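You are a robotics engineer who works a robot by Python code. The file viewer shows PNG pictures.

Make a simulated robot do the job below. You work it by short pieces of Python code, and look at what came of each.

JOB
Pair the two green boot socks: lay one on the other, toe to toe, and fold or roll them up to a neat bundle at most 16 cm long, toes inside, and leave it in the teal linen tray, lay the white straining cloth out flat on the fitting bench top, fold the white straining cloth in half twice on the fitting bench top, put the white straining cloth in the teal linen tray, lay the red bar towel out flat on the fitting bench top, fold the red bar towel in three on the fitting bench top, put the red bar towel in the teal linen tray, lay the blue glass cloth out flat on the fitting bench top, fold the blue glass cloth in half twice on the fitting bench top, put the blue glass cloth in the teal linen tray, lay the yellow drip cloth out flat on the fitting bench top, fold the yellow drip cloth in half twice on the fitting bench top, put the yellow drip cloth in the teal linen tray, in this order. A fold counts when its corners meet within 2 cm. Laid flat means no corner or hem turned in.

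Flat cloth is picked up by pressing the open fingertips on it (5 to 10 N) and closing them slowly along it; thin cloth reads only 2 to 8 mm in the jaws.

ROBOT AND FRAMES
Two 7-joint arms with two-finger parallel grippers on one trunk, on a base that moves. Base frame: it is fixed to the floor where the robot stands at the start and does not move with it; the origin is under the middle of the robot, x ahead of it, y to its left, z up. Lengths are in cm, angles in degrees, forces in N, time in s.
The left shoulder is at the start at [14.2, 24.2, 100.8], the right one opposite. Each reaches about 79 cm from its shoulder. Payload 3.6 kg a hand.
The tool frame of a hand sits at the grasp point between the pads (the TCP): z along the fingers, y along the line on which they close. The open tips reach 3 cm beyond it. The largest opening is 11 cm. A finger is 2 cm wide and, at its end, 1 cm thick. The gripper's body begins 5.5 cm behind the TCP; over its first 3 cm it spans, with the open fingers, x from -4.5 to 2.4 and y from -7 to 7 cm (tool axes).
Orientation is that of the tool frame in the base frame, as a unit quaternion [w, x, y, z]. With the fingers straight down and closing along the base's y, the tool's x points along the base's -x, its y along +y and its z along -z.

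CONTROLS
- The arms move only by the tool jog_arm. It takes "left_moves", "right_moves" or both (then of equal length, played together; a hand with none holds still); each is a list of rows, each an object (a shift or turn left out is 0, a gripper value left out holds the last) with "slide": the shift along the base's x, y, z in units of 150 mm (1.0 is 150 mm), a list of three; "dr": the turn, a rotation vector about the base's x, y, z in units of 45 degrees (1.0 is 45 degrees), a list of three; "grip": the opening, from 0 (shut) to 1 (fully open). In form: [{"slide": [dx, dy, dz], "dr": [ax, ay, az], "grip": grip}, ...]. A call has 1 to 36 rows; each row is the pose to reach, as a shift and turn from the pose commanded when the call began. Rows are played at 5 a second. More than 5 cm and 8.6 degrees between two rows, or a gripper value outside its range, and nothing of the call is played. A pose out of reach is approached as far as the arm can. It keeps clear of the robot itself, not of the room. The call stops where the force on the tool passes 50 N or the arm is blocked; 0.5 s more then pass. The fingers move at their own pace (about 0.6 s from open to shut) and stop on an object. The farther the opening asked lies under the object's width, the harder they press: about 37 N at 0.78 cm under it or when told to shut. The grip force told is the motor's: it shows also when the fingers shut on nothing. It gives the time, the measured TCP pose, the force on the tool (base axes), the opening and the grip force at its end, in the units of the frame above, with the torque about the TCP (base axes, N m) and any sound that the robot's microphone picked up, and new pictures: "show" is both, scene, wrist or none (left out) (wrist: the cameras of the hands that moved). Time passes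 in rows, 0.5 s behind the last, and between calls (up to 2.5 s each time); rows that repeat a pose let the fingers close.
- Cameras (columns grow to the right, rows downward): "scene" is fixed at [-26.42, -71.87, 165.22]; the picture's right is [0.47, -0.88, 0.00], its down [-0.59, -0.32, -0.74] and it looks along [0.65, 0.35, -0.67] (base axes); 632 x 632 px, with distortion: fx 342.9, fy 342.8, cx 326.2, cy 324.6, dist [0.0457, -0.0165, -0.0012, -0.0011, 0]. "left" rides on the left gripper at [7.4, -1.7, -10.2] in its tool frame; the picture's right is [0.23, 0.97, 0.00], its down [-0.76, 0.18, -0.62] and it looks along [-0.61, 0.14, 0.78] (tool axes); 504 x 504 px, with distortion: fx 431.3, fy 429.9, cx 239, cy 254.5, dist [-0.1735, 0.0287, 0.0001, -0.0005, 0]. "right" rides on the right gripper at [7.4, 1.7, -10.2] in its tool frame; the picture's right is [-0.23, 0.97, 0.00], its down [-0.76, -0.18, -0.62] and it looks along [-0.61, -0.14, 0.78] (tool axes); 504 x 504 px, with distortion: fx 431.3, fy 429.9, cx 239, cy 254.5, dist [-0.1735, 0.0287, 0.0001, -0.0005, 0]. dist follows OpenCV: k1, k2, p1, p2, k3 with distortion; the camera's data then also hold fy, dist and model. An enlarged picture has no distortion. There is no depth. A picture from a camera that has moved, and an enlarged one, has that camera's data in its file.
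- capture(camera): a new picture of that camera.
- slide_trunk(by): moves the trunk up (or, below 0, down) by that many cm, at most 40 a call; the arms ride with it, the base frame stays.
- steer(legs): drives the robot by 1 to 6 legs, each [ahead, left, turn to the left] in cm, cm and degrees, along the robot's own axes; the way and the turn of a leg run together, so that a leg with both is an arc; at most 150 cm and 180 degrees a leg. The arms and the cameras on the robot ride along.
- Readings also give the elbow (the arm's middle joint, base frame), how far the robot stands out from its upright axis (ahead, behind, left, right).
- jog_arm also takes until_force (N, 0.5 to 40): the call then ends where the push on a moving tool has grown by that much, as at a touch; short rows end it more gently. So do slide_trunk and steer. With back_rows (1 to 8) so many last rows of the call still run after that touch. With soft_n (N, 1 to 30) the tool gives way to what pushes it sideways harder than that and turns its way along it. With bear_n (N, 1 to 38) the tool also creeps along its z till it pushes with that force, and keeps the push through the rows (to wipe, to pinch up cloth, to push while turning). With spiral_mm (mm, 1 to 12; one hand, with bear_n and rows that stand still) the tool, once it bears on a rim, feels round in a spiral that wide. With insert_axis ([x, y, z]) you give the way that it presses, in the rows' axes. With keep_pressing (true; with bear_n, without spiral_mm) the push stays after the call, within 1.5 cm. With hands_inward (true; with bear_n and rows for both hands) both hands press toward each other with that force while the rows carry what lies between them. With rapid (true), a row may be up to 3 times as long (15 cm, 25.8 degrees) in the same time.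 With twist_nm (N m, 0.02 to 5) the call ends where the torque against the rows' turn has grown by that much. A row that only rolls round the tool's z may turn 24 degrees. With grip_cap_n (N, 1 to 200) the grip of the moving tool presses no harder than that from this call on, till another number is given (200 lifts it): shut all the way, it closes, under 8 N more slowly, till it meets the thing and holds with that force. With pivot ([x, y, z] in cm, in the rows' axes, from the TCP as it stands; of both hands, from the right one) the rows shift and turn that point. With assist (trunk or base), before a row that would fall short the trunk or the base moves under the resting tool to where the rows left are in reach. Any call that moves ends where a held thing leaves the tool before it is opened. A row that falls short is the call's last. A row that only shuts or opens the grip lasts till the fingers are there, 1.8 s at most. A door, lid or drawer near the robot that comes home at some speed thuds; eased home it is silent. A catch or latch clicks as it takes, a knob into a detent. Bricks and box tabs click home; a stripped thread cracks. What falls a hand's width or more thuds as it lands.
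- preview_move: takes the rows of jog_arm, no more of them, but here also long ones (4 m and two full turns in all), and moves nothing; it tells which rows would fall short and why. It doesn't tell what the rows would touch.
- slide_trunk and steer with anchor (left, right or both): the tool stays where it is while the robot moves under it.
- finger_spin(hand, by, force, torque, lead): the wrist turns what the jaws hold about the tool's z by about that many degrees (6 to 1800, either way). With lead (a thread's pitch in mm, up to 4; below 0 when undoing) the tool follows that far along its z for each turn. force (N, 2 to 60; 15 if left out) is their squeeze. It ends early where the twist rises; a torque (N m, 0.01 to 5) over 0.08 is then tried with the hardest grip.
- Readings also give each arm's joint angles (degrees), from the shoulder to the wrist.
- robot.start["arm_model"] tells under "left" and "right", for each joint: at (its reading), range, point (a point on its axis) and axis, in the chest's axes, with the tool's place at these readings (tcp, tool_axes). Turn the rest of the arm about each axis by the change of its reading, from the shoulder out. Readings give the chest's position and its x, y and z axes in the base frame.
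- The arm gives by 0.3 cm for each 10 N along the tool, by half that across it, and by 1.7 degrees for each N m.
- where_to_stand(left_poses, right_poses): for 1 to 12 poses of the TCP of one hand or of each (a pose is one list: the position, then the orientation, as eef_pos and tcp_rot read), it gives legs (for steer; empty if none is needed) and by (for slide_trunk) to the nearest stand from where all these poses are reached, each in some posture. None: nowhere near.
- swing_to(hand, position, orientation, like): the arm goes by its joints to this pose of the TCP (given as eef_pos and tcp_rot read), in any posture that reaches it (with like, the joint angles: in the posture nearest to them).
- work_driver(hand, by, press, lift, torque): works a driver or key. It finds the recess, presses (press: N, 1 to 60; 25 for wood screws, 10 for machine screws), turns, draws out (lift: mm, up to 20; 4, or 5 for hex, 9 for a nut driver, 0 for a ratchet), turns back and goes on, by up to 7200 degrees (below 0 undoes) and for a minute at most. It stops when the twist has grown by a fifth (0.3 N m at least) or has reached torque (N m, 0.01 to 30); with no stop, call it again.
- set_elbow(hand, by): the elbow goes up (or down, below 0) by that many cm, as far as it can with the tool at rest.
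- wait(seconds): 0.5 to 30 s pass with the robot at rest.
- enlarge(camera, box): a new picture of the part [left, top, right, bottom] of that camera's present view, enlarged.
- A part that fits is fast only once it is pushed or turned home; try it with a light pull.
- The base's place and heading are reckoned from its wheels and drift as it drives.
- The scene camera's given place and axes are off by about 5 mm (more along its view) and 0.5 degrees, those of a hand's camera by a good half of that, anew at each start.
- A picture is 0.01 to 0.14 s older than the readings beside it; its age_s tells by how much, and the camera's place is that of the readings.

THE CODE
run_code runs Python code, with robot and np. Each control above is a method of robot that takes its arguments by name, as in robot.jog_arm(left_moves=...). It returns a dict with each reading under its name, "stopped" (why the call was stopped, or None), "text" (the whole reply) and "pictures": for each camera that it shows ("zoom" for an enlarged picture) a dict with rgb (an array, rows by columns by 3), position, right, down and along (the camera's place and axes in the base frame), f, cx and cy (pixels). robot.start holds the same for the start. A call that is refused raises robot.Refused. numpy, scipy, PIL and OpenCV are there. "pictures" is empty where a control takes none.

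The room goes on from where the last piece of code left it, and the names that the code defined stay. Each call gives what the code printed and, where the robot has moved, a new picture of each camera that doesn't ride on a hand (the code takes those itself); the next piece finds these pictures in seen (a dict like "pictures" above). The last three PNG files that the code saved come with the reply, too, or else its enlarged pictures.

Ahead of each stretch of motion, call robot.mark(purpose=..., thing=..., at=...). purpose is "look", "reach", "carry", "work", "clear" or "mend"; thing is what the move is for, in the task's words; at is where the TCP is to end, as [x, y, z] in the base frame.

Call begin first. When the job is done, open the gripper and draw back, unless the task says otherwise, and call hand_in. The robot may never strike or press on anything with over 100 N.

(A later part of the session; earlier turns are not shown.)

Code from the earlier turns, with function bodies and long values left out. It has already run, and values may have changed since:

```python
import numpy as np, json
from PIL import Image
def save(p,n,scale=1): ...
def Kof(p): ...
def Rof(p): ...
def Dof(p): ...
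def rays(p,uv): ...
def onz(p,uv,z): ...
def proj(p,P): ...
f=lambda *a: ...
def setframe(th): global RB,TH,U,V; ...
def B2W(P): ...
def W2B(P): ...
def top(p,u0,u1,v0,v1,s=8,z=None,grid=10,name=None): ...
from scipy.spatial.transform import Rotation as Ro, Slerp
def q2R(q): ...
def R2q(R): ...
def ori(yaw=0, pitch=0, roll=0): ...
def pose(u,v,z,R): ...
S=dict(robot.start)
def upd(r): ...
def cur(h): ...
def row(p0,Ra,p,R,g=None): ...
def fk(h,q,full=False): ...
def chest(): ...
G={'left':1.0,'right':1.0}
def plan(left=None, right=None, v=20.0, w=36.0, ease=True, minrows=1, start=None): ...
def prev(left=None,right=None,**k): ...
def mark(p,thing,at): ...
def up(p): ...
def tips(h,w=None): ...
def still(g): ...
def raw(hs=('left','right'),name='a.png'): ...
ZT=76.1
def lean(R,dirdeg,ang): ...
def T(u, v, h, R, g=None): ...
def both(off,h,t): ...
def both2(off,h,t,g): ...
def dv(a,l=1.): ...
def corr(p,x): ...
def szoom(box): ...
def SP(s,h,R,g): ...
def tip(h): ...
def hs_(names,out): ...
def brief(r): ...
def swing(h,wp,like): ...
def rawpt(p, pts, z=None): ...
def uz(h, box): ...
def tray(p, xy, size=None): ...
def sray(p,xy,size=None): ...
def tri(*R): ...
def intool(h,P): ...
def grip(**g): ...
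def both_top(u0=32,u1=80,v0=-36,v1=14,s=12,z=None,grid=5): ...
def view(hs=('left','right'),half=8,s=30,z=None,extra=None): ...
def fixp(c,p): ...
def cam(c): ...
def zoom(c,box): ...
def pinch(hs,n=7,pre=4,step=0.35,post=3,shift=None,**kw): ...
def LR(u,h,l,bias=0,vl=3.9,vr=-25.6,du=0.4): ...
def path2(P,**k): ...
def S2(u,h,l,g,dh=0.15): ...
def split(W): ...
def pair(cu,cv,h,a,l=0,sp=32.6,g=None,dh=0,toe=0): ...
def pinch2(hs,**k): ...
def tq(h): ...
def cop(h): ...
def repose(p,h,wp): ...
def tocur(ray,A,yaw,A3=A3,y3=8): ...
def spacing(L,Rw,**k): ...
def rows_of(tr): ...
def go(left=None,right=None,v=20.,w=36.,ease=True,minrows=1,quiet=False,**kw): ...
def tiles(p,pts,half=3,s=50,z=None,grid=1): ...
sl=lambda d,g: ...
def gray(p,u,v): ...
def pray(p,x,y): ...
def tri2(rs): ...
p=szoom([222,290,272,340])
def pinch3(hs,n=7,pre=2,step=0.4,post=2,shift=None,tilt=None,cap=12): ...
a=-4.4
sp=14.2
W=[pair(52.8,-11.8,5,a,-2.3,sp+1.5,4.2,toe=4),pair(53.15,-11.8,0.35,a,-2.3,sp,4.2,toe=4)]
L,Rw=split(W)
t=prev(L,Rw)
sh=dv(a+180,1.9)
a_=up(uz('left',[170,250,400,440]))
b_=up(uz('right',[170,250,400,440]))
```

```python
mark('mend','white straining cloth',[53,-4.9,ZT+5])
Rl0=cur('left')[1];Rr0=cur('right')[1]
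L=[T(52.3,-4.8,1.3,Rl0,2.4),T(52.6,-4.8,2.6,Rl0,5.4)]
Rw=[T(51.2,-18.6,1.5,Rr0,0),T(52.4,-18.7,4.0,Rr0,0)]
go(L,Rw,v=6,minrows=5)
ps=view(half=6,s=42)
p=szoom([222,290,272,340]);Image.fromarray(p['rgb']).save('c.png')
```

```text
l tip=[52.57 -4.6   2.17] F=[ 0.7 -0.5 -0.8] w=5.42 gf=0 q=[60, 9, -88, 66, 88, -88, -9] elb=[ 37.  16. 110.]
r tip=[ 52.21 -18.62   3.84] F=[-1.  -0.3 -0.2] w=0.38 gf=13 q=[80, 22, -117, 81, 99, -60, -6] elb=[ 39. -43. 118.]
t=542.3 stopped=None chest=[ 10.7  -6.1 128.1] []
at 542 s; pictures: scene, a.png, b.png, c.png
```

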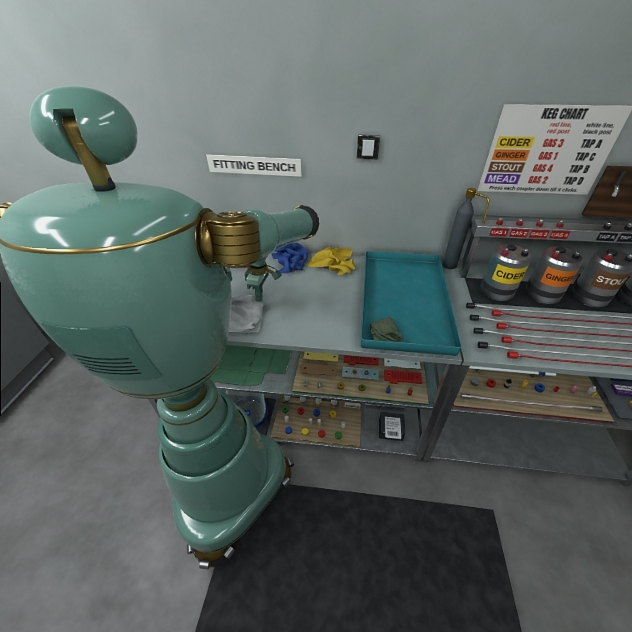

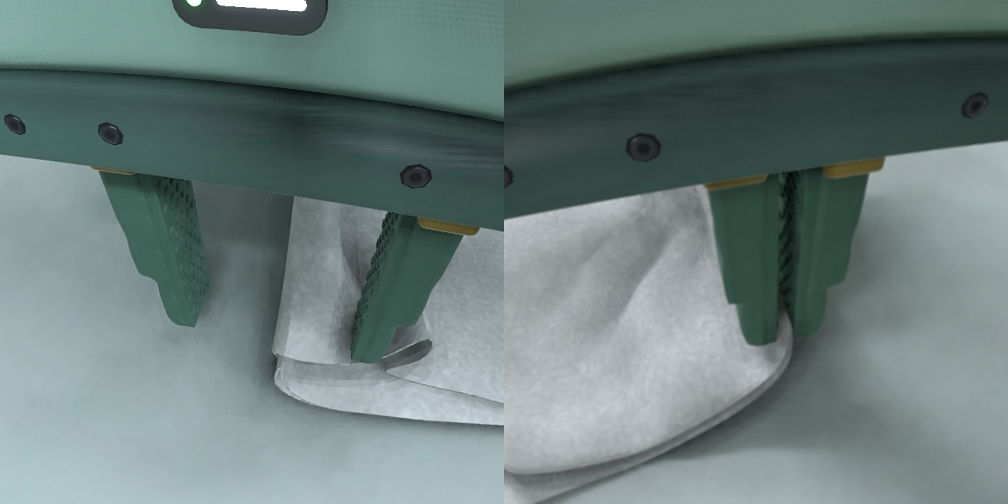

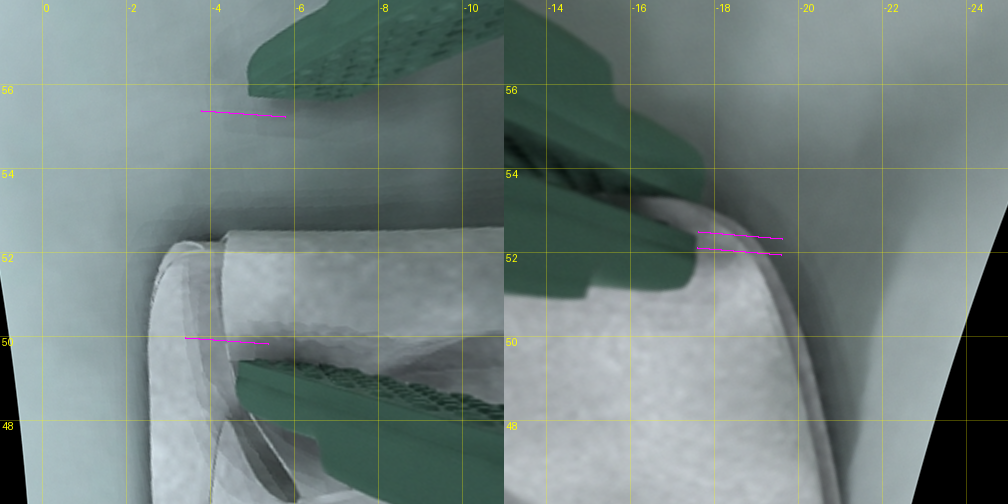

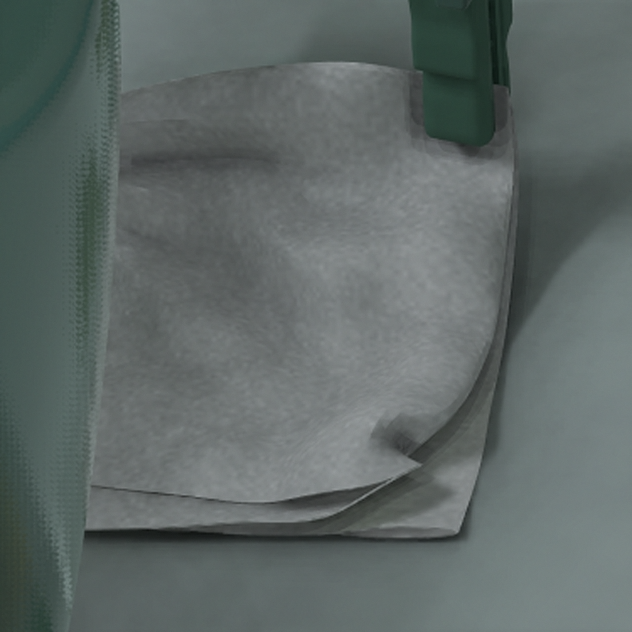

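```python
z1=uz('left',[250,270,470,450]);Image.fromarray(up(z1)).save('a.png')
pl=cam('left');top(pl,33,56,-12,2,s=36,grid=1,name='b.png')
```

```text
at 542 s; pictures: a.png, b.png
```

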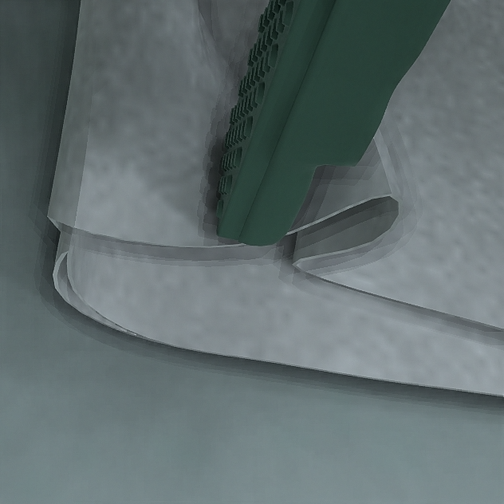

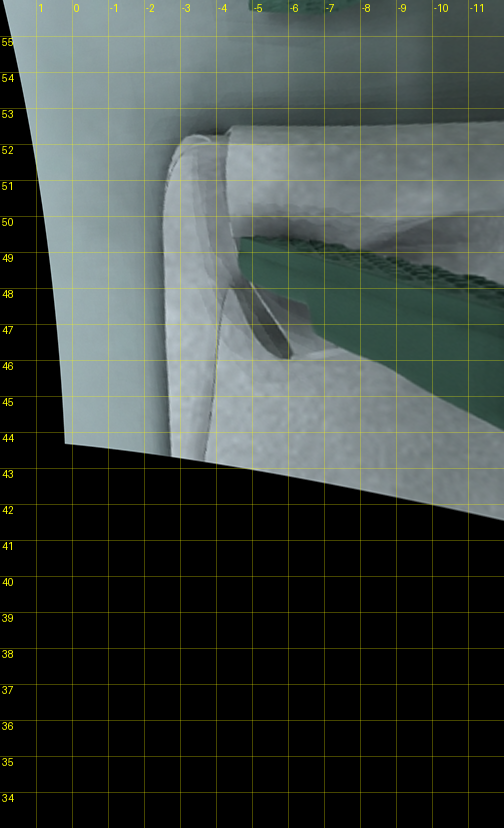

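```python
Rl0=pair(0,0,0,-1,-2,14,toe=4)[0][1]
go([T(52.4,-4.8,1.6,Rl0,4.4),T(52.15,-4.8,0.55,Rl0,4.2)],None,v=5,minrows=3,quiet=True)
z0=uz('left',[170,250,420,450])
go([T(50.3,-4.8,0.6,Rl0,0.0)],None,v=2,minrows=8,ease=False,quiet=True)
r=upd(robot.jog_arm(left_moves=[still(0)]*2));brief(r)
z1=uz('left',[170,250,420,450]);Image.fromarray(np.hstack([up(z0),up(z1)])).save('a.png')
```

```text
l tip=[50.58 -4.94  0.83] F=[-1.4 -0.5  5.2] w=0.70 gf=11 q=[58, 11, -89, 71, 83, -85, -2] elb=[ 36.  17. 109.]
r tip=[ 52.16 -18.62   3.8 ] F=[ 0.4 -0.4 -0.6] w=0.38 gf=13 q=[80, 22, -117, 81, 99, -60, -6] elb=[ 39. -43. 118.]
t=546.5 stopped=None chest=[ 10.6  -6.1 128.1] ['left_mean force: [-0.27, -0.94, 5.37]', 'right_mean force: [-0.24, 0.35, 0.25]']
at 547 s; pictures: scene, a.png
```

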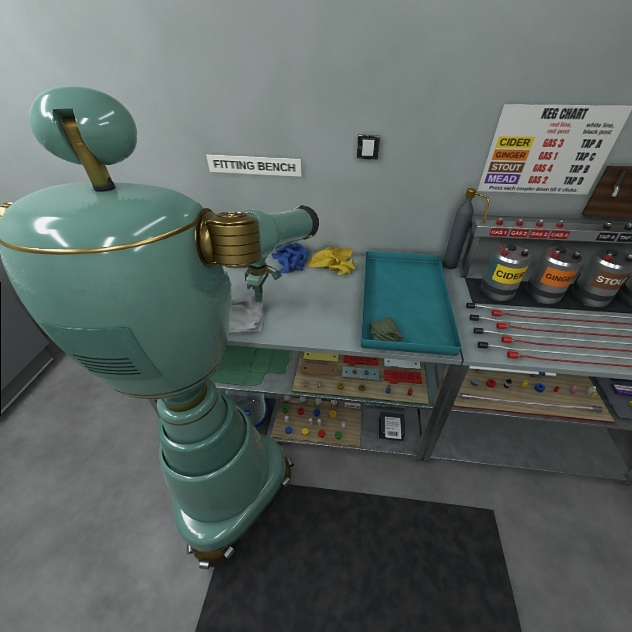

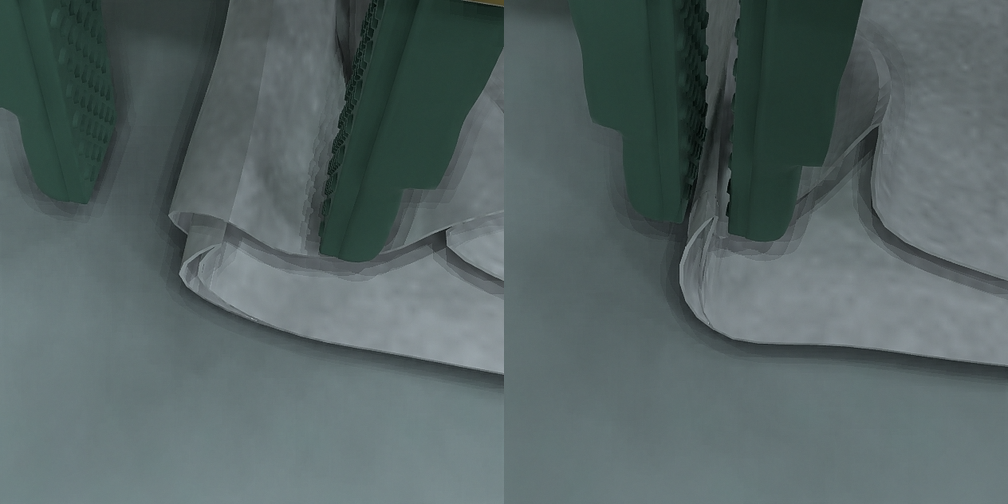

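```python
mark('carry','white straining cloth',[42,-4.7,ZT+25])
sp=13.9
W=[pair(51,-11.8,7,0,0,sp,0,toe=4),pair(47,-11.8,16,0,0,sp,0,toe=4),pair(42,-11.8,22,0,0,sp,0,toe=4)]
L,Rw=split(W);go(L,Rw,v=14)
z0=uz('left',[130,250,420,504]);z1=uz('right',[130,250,420,504]);Image.fromarray(np.hstack([up(z0),up(z1)])).save('a.png')
p=szoom([205,255,285,335]);Image.fromarray(p['rgb']).save('c.png')
```

```text
l tip=[41.78 -4.8  21.65] F=[-0.6  0.3  0.2] w=0.56 gf=15 q=[81, 20, -92, 116, 109, -107, 41] elb=[ 40.  22. 120.]
r tip=[ 42.14 -18.87  21.77] F=[-1.1  0.3 -0.5] w=0.38 gf=13 q=[106, 36, -120, 126, 103, -71, 20] elb=[ 37. -50. 131.]
t=549.7 stopped=None chest=[ 10.7  -6.1 128. ] []
at 550 s; pictures: scene, a.png, c.png
```

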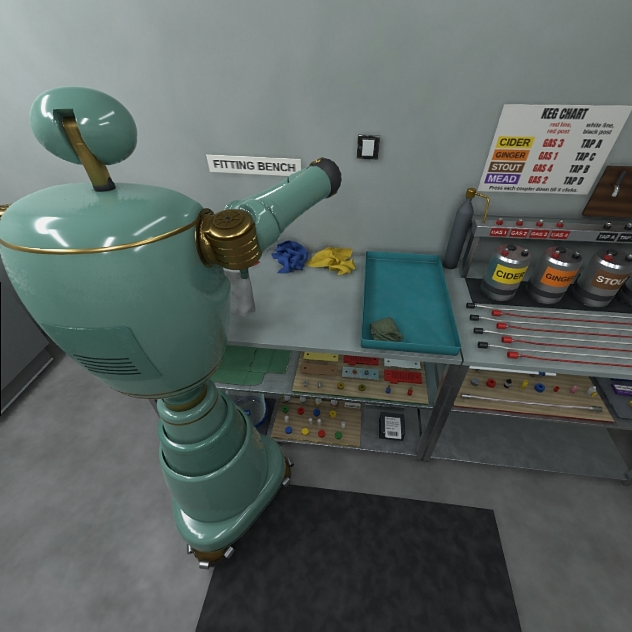

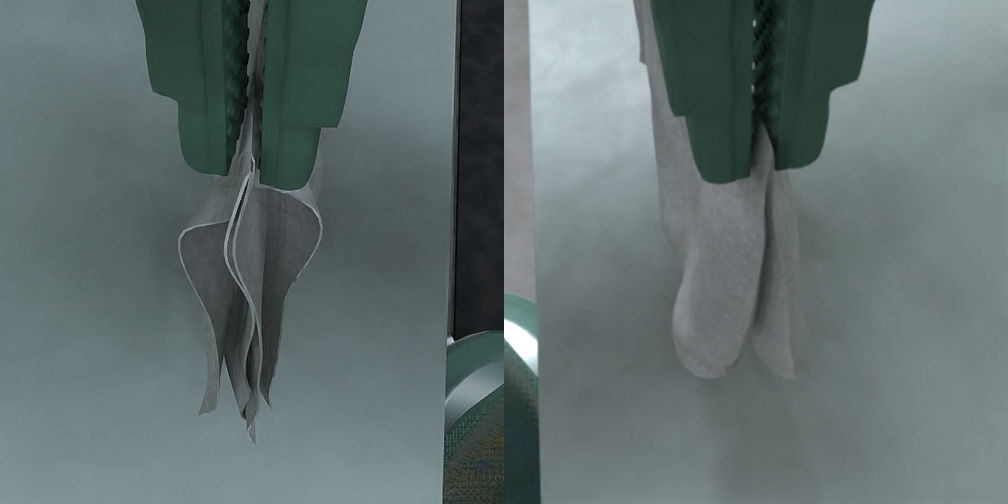

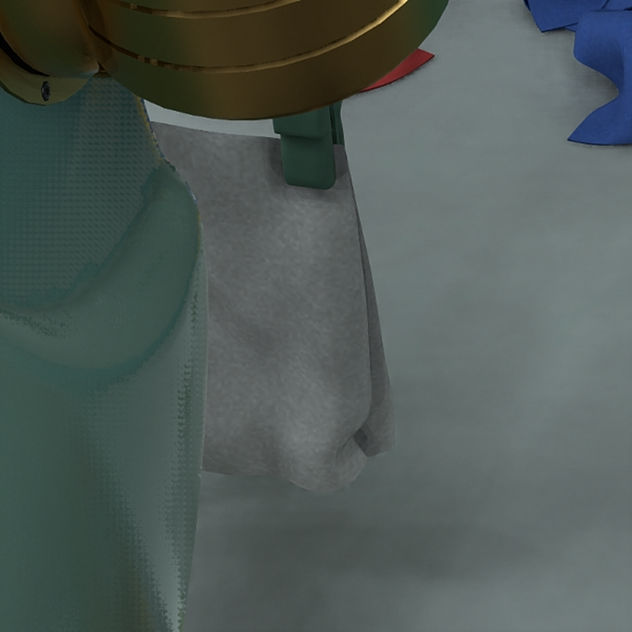

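```python
p=szoom([100,300,560,632]);Image.fromarray(p['rgb']).save('a.png')
ps_=fixp('scene',robot.capture(camera='scene')['pictures']['scene'])
top(ps_,-40,60,-120,30,s=6,z=0.,grid=10,name='b.png')
print([k for k in S]);print({k:S[k] for k in S if 'base' in k or 'stand' in k})
```

```text
['stopped', 'text', 'time', 'left_eef_pos', 'left_tcp_rot', 'left_contact_force', 'left_torque', 'left_gripper_width', 'left_grasp_force', 'left_joint angles', 'left_elbow', 'right_eef_pos', 'right_tcp_rot', 'right_contact_force', 'right_torque', 'right_gripper_width', 'right_grasp_force', 'right_joint angles', 'right_elbow', 'trunk travel left (down, up)', 'robot x, y, heading', 'stands out', 'chest position', 'chest axes', 'pictures', 'arm_model', 'the right hand was carried 6.2 cm aside', "left joints allow a turn about the tool's z of", "right joints allow a turn about the tool's z of", 'stops so far', 'stopped in row 2 (right hand)', 'left_mean force', 'right_mean force', 'left hand out of reach, approached as far as the arm can', 'stopped in row 16 (left hand)', 'right_still pressing with']
{'stands out': [43.5, 32.0, 40.3, 44.0]}
at 552 s; pictures: a.png, b.png
```

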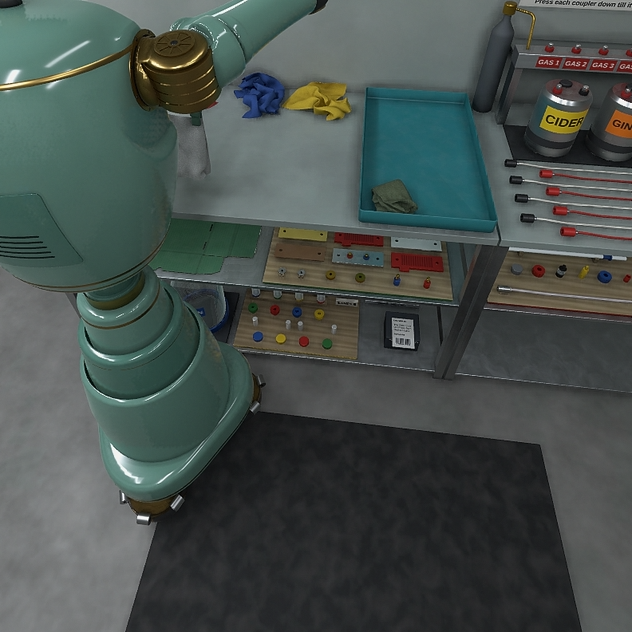

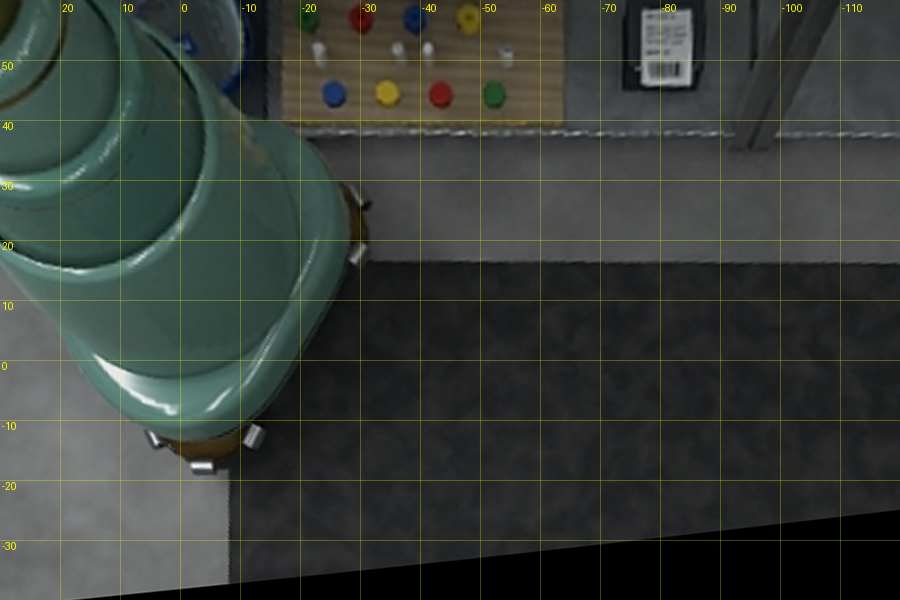

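```python
mark('carry','white straining cloth',[42,-64.8,ZT+25])
r=upd(robot.steer(legs=[[0,-60,0]]));brief(r);print(r['robot x, y, heading'],W2B(list(r['robot x, y, heading'][:2])+[0]))
ps={h:cam(h) for h in('left','right')}
Image.fromarray(np.hstack([up(ps[h]) for h in ps])).save('a.png')
for h,n in(('left','/tmp/t1.png'),('right','/tmp/t2.png')):top(ps[h],28,64,-96,-56,s=17,grid=2,name=n,z=ZT+4.4)
hs_(['/tmp/t1.png','/tmp/t2.png'],'b.png')
```

```text
l tip=[ 41.43 -61.95  22.43] F=[-0.8 -0.3  0. ] w=0.56 gf=15 q=[80, 25, -89, 116, 109, -106, 35] elb=[ 39. -32. 120.]
r tip=[ 42.27 -76.02  22.52] F=[ 0.3  0.1 -0.4] w=0.38 gf=13 q=[106, 29, -118, 120, 107, -72, 19] elb=[  39. -104.  132.]
t=555.5 stopped=None chest=[  8.7 -66.7 128.5] []
[30.05, -59.08, 22.3] [  5.73 -66.03   0.  ]
at 556 s; pictures: scene, t1.png, t2.png, b.png
```

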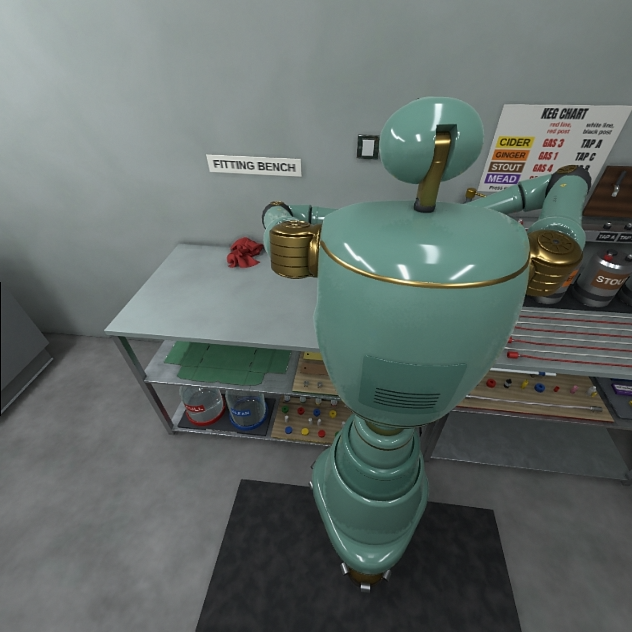

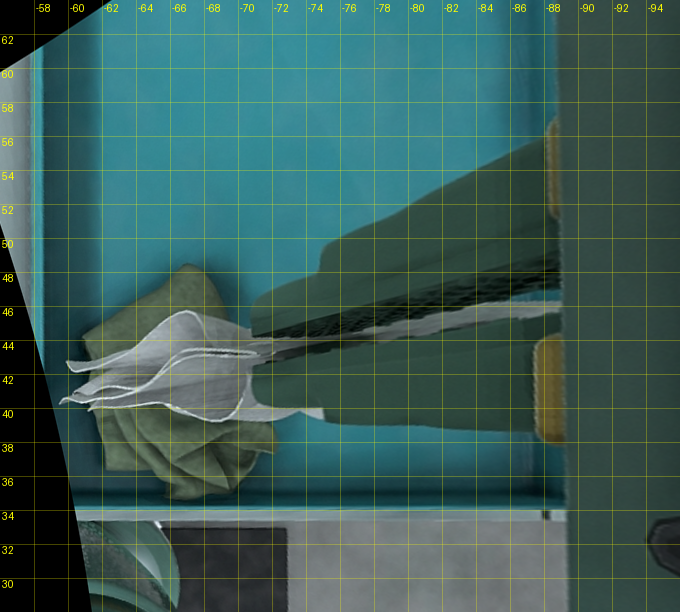

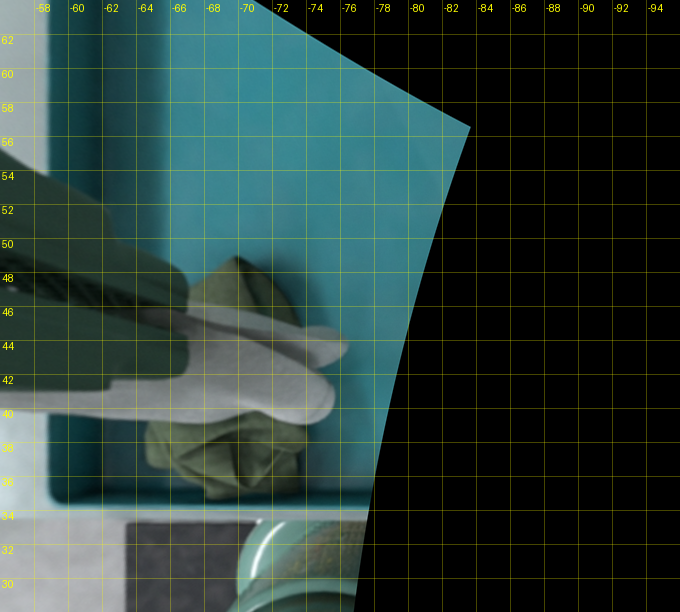

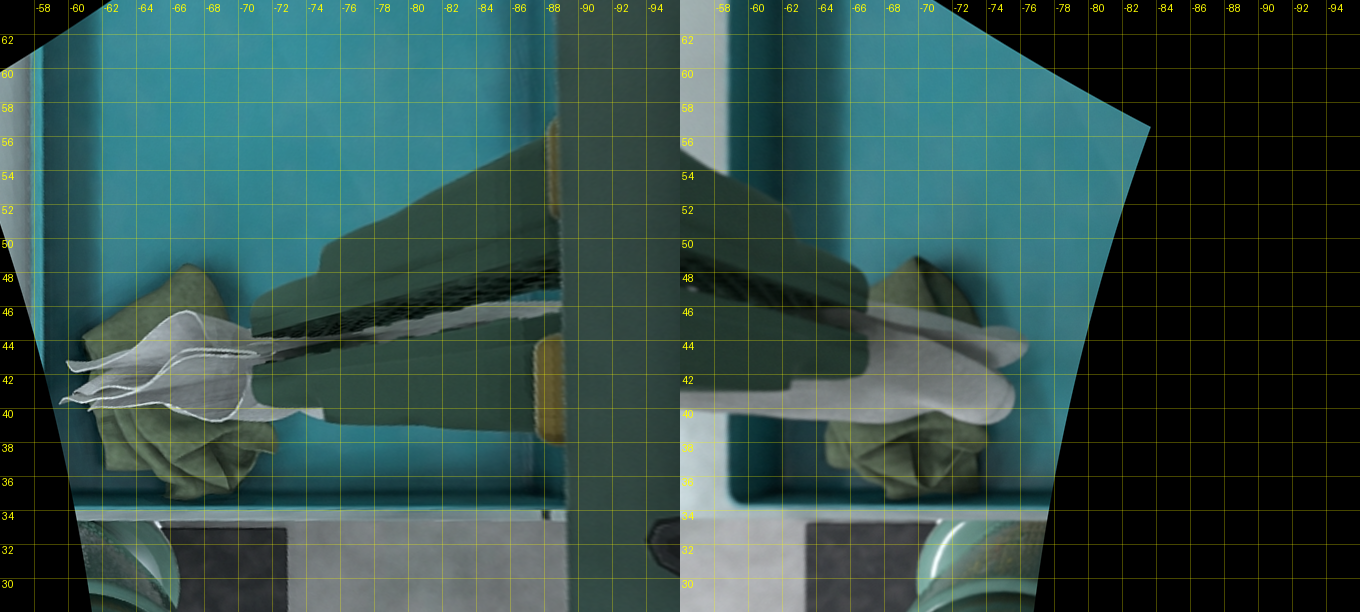

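```python
cv=-70.2;sp=13.9
mark('carry','white straining cloth',[69,-63.2,ZT+4.6])
W=[pair(34,cv,23.5,0,-4,sp,0,toe=4),pair(30,cv,21,0,-9,sp,toe=4),pair(30,cv,16.5,0,-11,sp,toe=4),pair(38,cv,15,0,-13,sp,toe=4),pair(50,cv,12,0,-10,sp,toe=4)]
L,Rw=split(W)
t=prev(L,Rw)
if 'every' in t:
    go(L,Rw,v=14)
    ps={h:cam(h) for h in('left','right')}
    Image.fromarray(np.hstack([up(ps[h]) for h in ps])).save('a.png')
```

```text
12 rows: every row is in reach
l tip=[ 50.16 -63.24  12.68] F=[-0.3  0.2  0.5] w=0.56 gf=14 q=[70, 14, -86, 76, 109, -100, 3] elb=[ 39. -38. 115.]
r tip=[ 49.85 -77.01  12.54] F=[ 0.7 -0.4  0. ] w=0.38 gf=13 q=[89, 23, -116, 85, 120, -74, -10] elb=[  40. -100.  123.]
t=559.4 stopped=None chest=[  8.6 -66.5 128.5] []
at 560 s; pictures: scene, a.png
```

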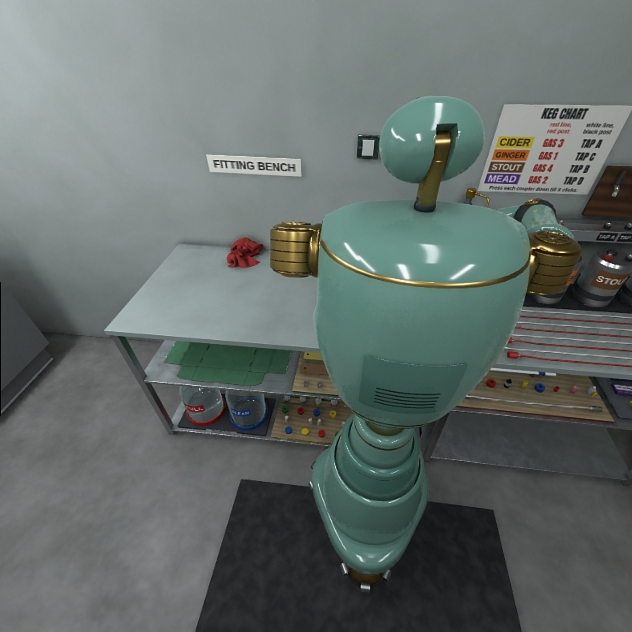

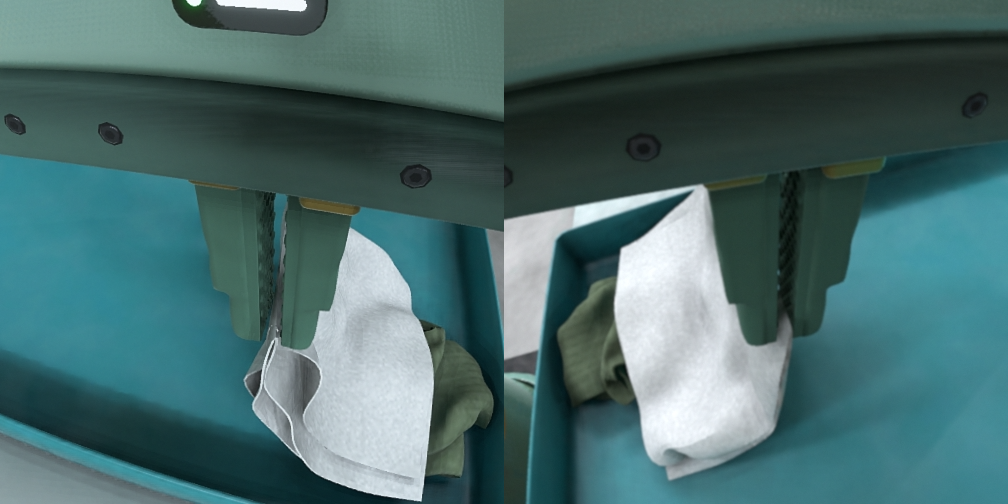

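```python
r=upd(robot.slide_trunk(by=-16,anchor='both'));brief(r)
W=[pair(59,cv,6,0,-8,sp,0,toe=4),pair(67.5,cv,1.6,0,-4,sp,toe=4)]
L,Rw=split(W)
W2=[pair(68.8,cv,1.75,0,-1,sp,3.2,toe=4),pair(71.3,cv,1.9,0,4,sp,3.2,toe=4)]
L2,R2=split(W+W2)
t=prev(L2,R2)
if 'every' in t:
    go(L,Rw,v=13)
    ps={h:cam(h) for h in('left','right')}
    Image.fromarray(np.hstack([up(ps[h]) for h in ps])).save('a.png')
```

```text
l tip=[ 50.17 -63.27  12.68] F=[0.7 0.9 0. ] w=0.56 gf=15 q=[95, 20, -84, 100, 131, -113, 26] elb=[ 45. -34. 108.]
r tip=[ 49.83 -77.1   12.61] F=[ 0.7 -0.1 -1.4] w=0.38 gf=12 q=[118, 31, -113, 108, 135, -85, 5] elb=[  43. -104.  118.]
t=562.6 stopped=None chest=[ 13.6 -66.6 112.7] []
8 rows: every row is in reach
l tip=[ 67.4  -63.3    1.69] F=[-0.6  0.4 -0.9] w=0.56 gf=15 q=[85, 0, -77, 41, 106, -103, -18] elb=[ 45. -46. 102.]
r tip=[ 67.41 -77.01   1.41] F=[0.3 0.3 0.6] w=0.38 gf=13 q=[96, 13, -107, 54, 127, -86, -25] elb=[ 46. -95. 107.]
t=565.0 stopped=None chest=[ 13.6 -66.5 112.7] []
at 565 s; pictures: scene, a.png
```

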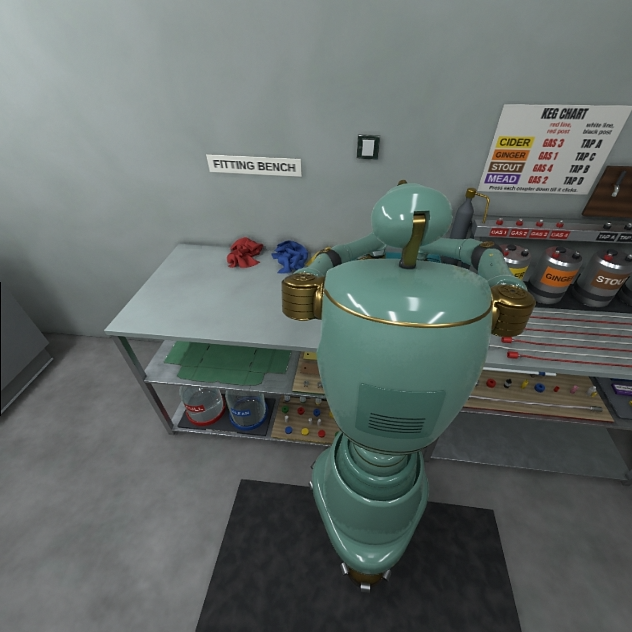

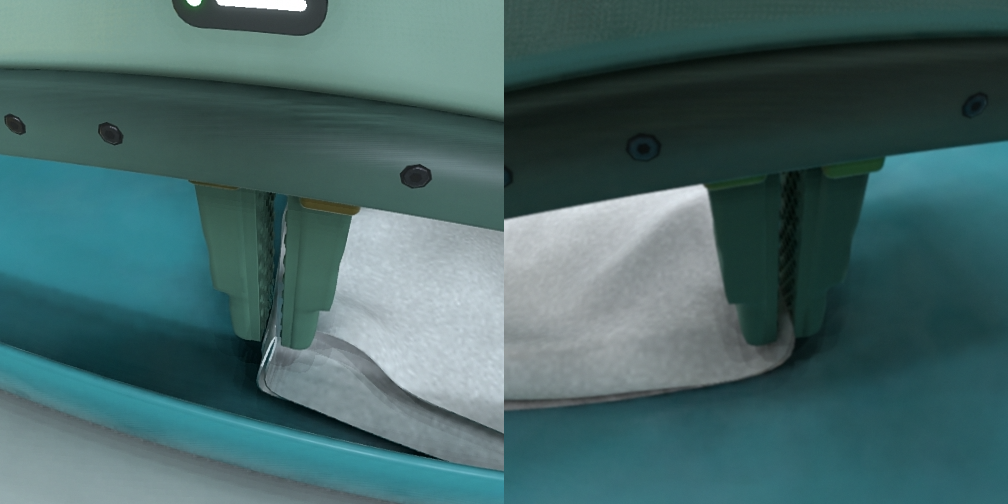

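```python
mark('clear','white straining cloth',[57,-60,ZT+20])
W=[pair(68.0,cv,1.7,0,-2,sp,3.0,toe=4),pair(68.6,cv,2.4,0,0,sp,3.6,toe=4)]
L,Rw=split(W);go(L,Rw,v=3,minrows=4,quiet=True)
W=[pair(68,cv,8,0,0,sp,4.2,toe=4),pair(59,cv,17,0,0,sp+7,5.2,toe=3)]
L,Rw=split(W);go(L,Rw,v=20)
ps=both_top(44,72,-84,-56,24,ZT+0.4,2)
```

```text
l tip=[ 58.94 -59.66  16.97] F=[-0.2  0.1 -0.4] w=5.15 gf=0 q=[99, 22, -79, 91, 127, -119, 18] elb=[ 45. -33. 110.]
r tip=[ 58.95 -80.83  16.8 ] F=[0.2 0.2 0. ] w=5.27 gf=0 q=[121, 33, -110, 97, 132, -91, -3] elb=[  42. -105.  119.]
t=568.3 stopped=None chest=[ 13.7 -66.5 112.4] []
at 568 s; pictures: scene, t2.png, a.png, b.png
```

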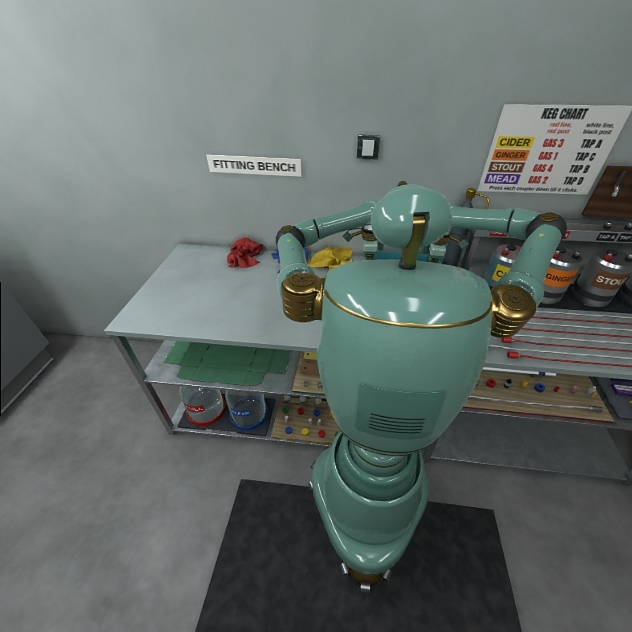

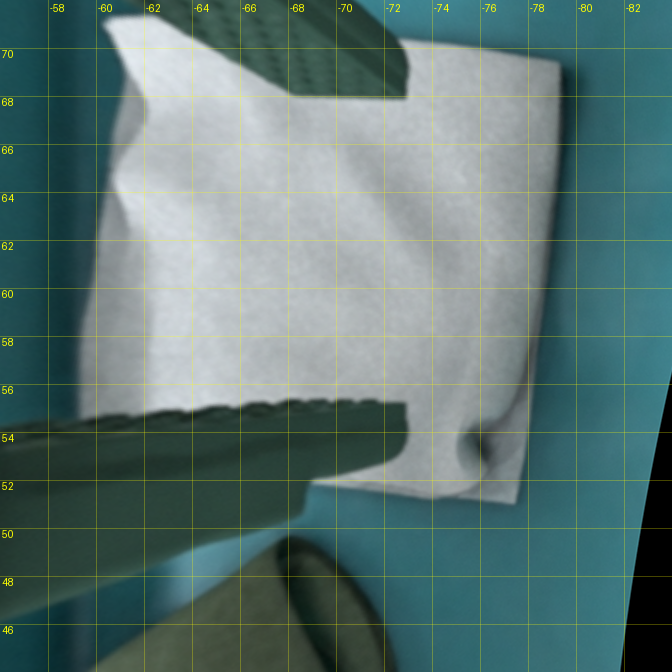

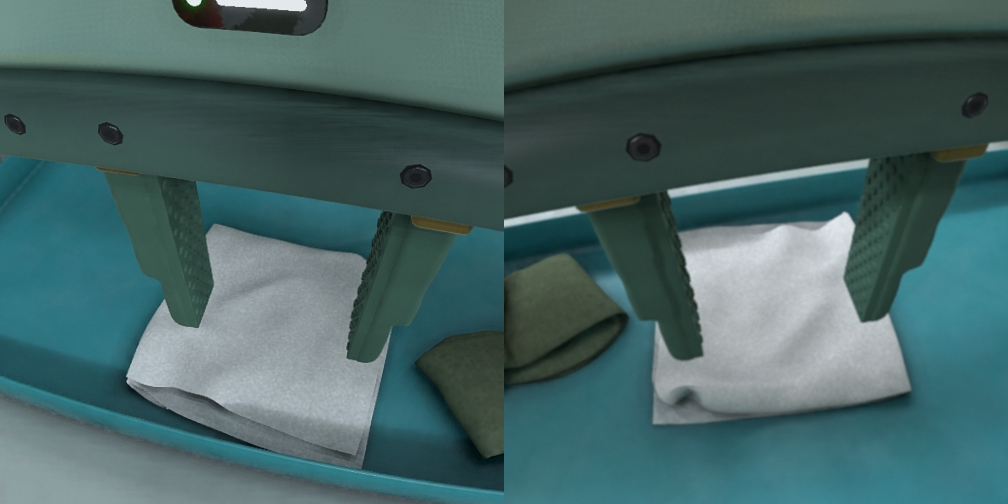

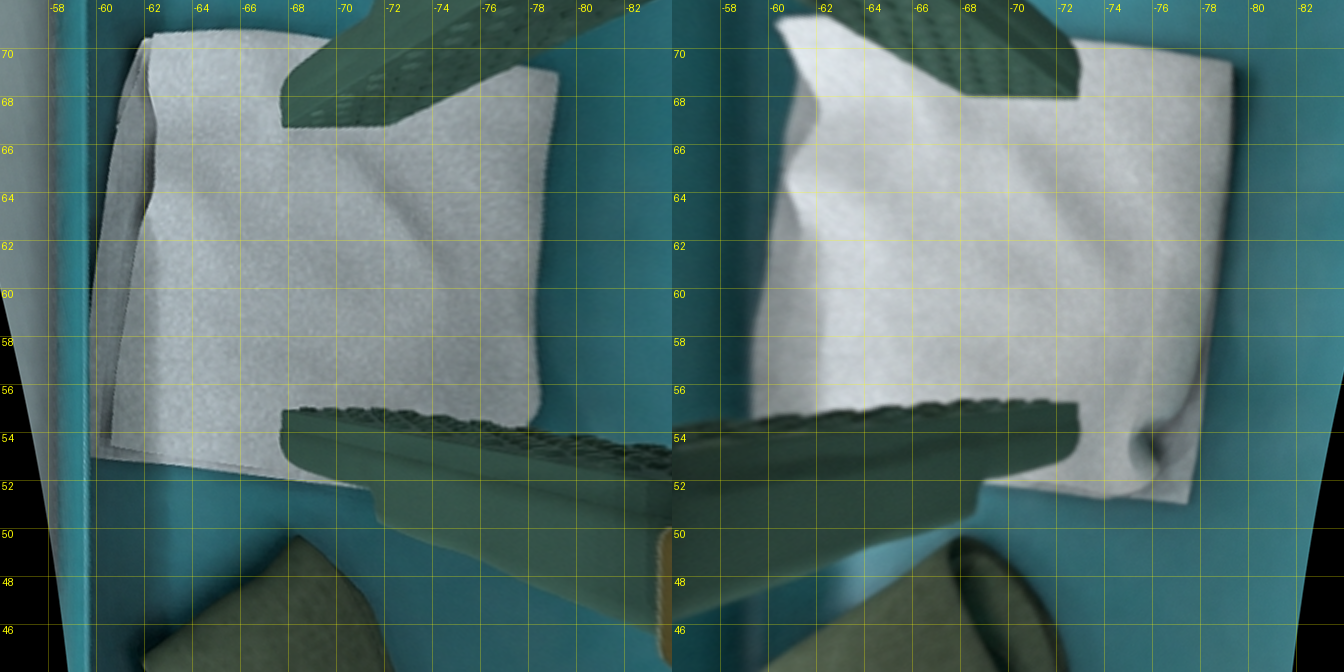

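```python
zl=uz('left',[310,400,414,504]);zr=uz('right',[130,350,230,450]);zr2=uz('right',[90,190,230,330])
Image.fromarray(np.hstack([up(zl),up(zr),up(zr2)])).save('a.png')
top(zl,50,57,-64,-57,s=70,grid=1,name='/tmp/t1.png',z=ZT+0.4);top(zr,49,56,-80,-73,s=70,grid=1,name='/tmp/t2.png',z=ZT+0.4);hs_(['/tmp/t1.png','/tmp/t2.png'],'b.png')
zs=uz('right',[0,220,160,420]);Image.fromarray(up(zs)).save('c.png')
```

```text
at 568 s; pictures: t2.png, b.png, c.png
```

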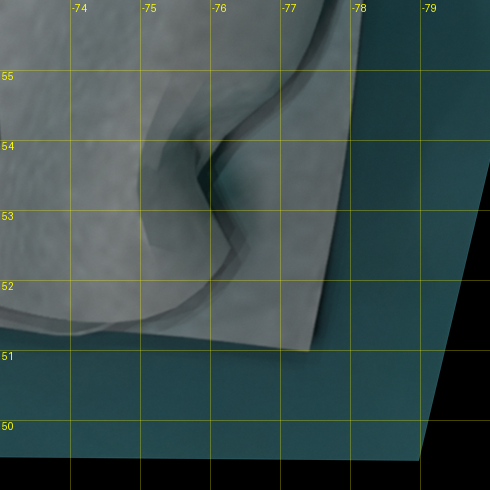

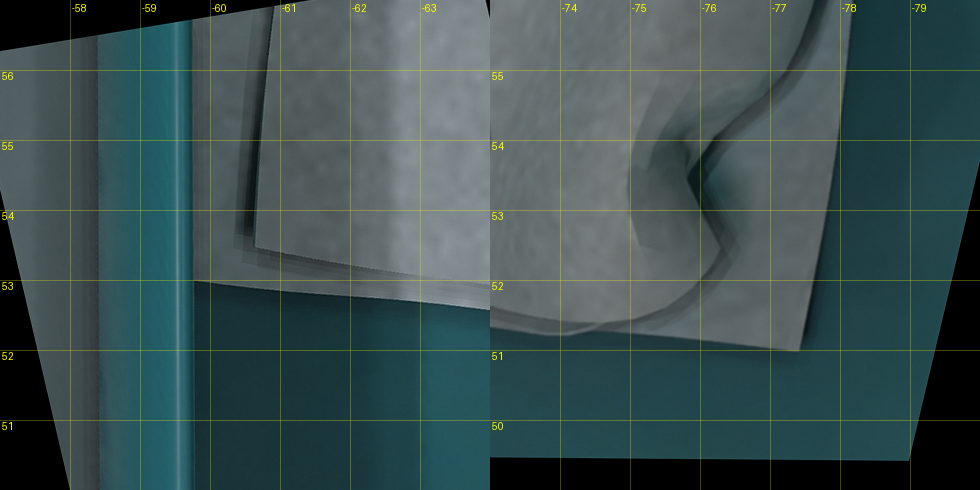

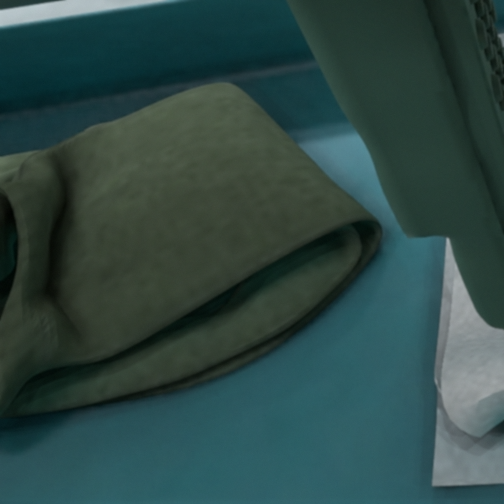

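```python
pr=szoom([218,226,272,280]);Image.fromarray(pr['rgb']).save('a.png')
top(pr,74,100,-13,13,s=26,grid=2,name='b.png')
pb=szoom([263,230,317,284]);Image.fromarray(pb['rgb']).save('c.png')
```

```text
at 568 s; pictures: a.png, b.png, c.png
```

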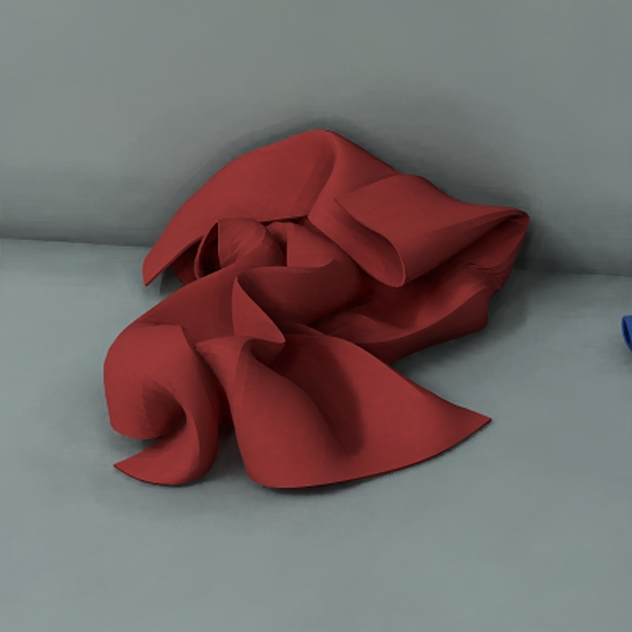

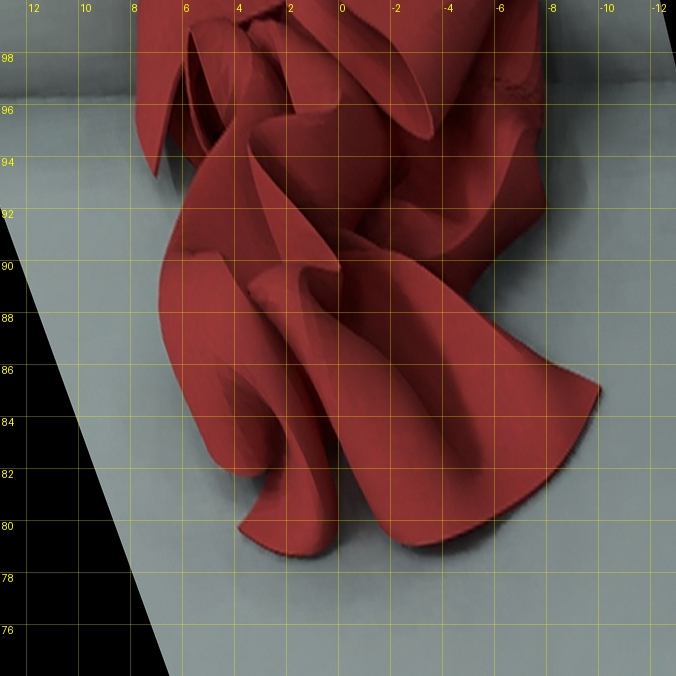

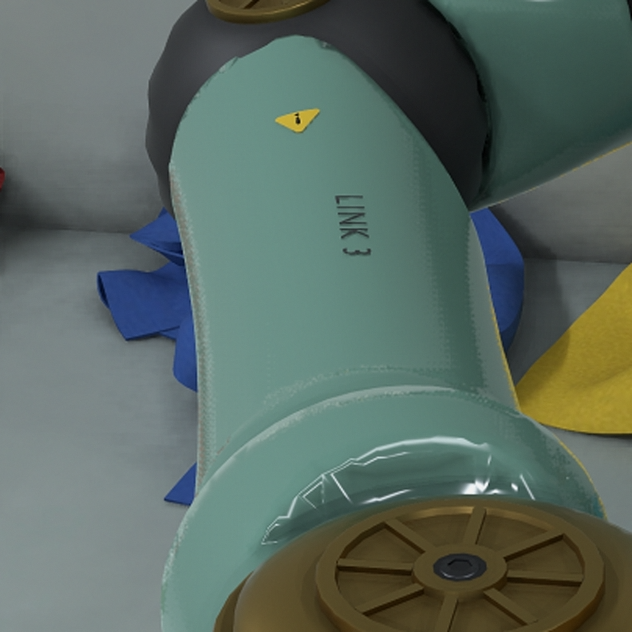

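```python
mark('reach','red bar towel',[78,3,ZT+14])
r=upd(robot.steer(legs=[[1.8,54,0]]));brief(r);print(r['robot x, y, heading'],W2B(list(r['robot x, y, heading'][:2])+[0]))
ps={h:cam(h) for h in('left','right')}
Image.fromarray(np.hstack([up(ps[h]) for h in ps])).save('a.png')
for h,n in(('left','/tmp/t1.png'),('right','/tmp/t2.png')):top(ps[h],70,100,-30,12,s=16,grid=2,name=n)
hs_(['/tmp/t1.png','/tmp/t2.png'],'b.png')
```

```text
l tip=[61.49 -3.88 16.05] F=[ 0.8 -0.7 -0.9] w=5.15 gf=0 q=[102, 24, -81, 100, 130, -118, 25] elb=[ 47.  23. 111.]
r tip=[ 61.8  -25.02  16.13] F=[-0.  -1.6 -0.1] w=5.27 gf=0 q=[125, 38, -110, 108, 131, -90, 3] elb=[ 43. -52. 120.]
t=572.1 stopped=None chest=[ 20.4 -10.8 111.6] []
[11.71, -8.34, 23.3] [  7.73 -12.12   0.  ]
at 572 s; pictures: scene, t1.png, t2.png, b.png
```

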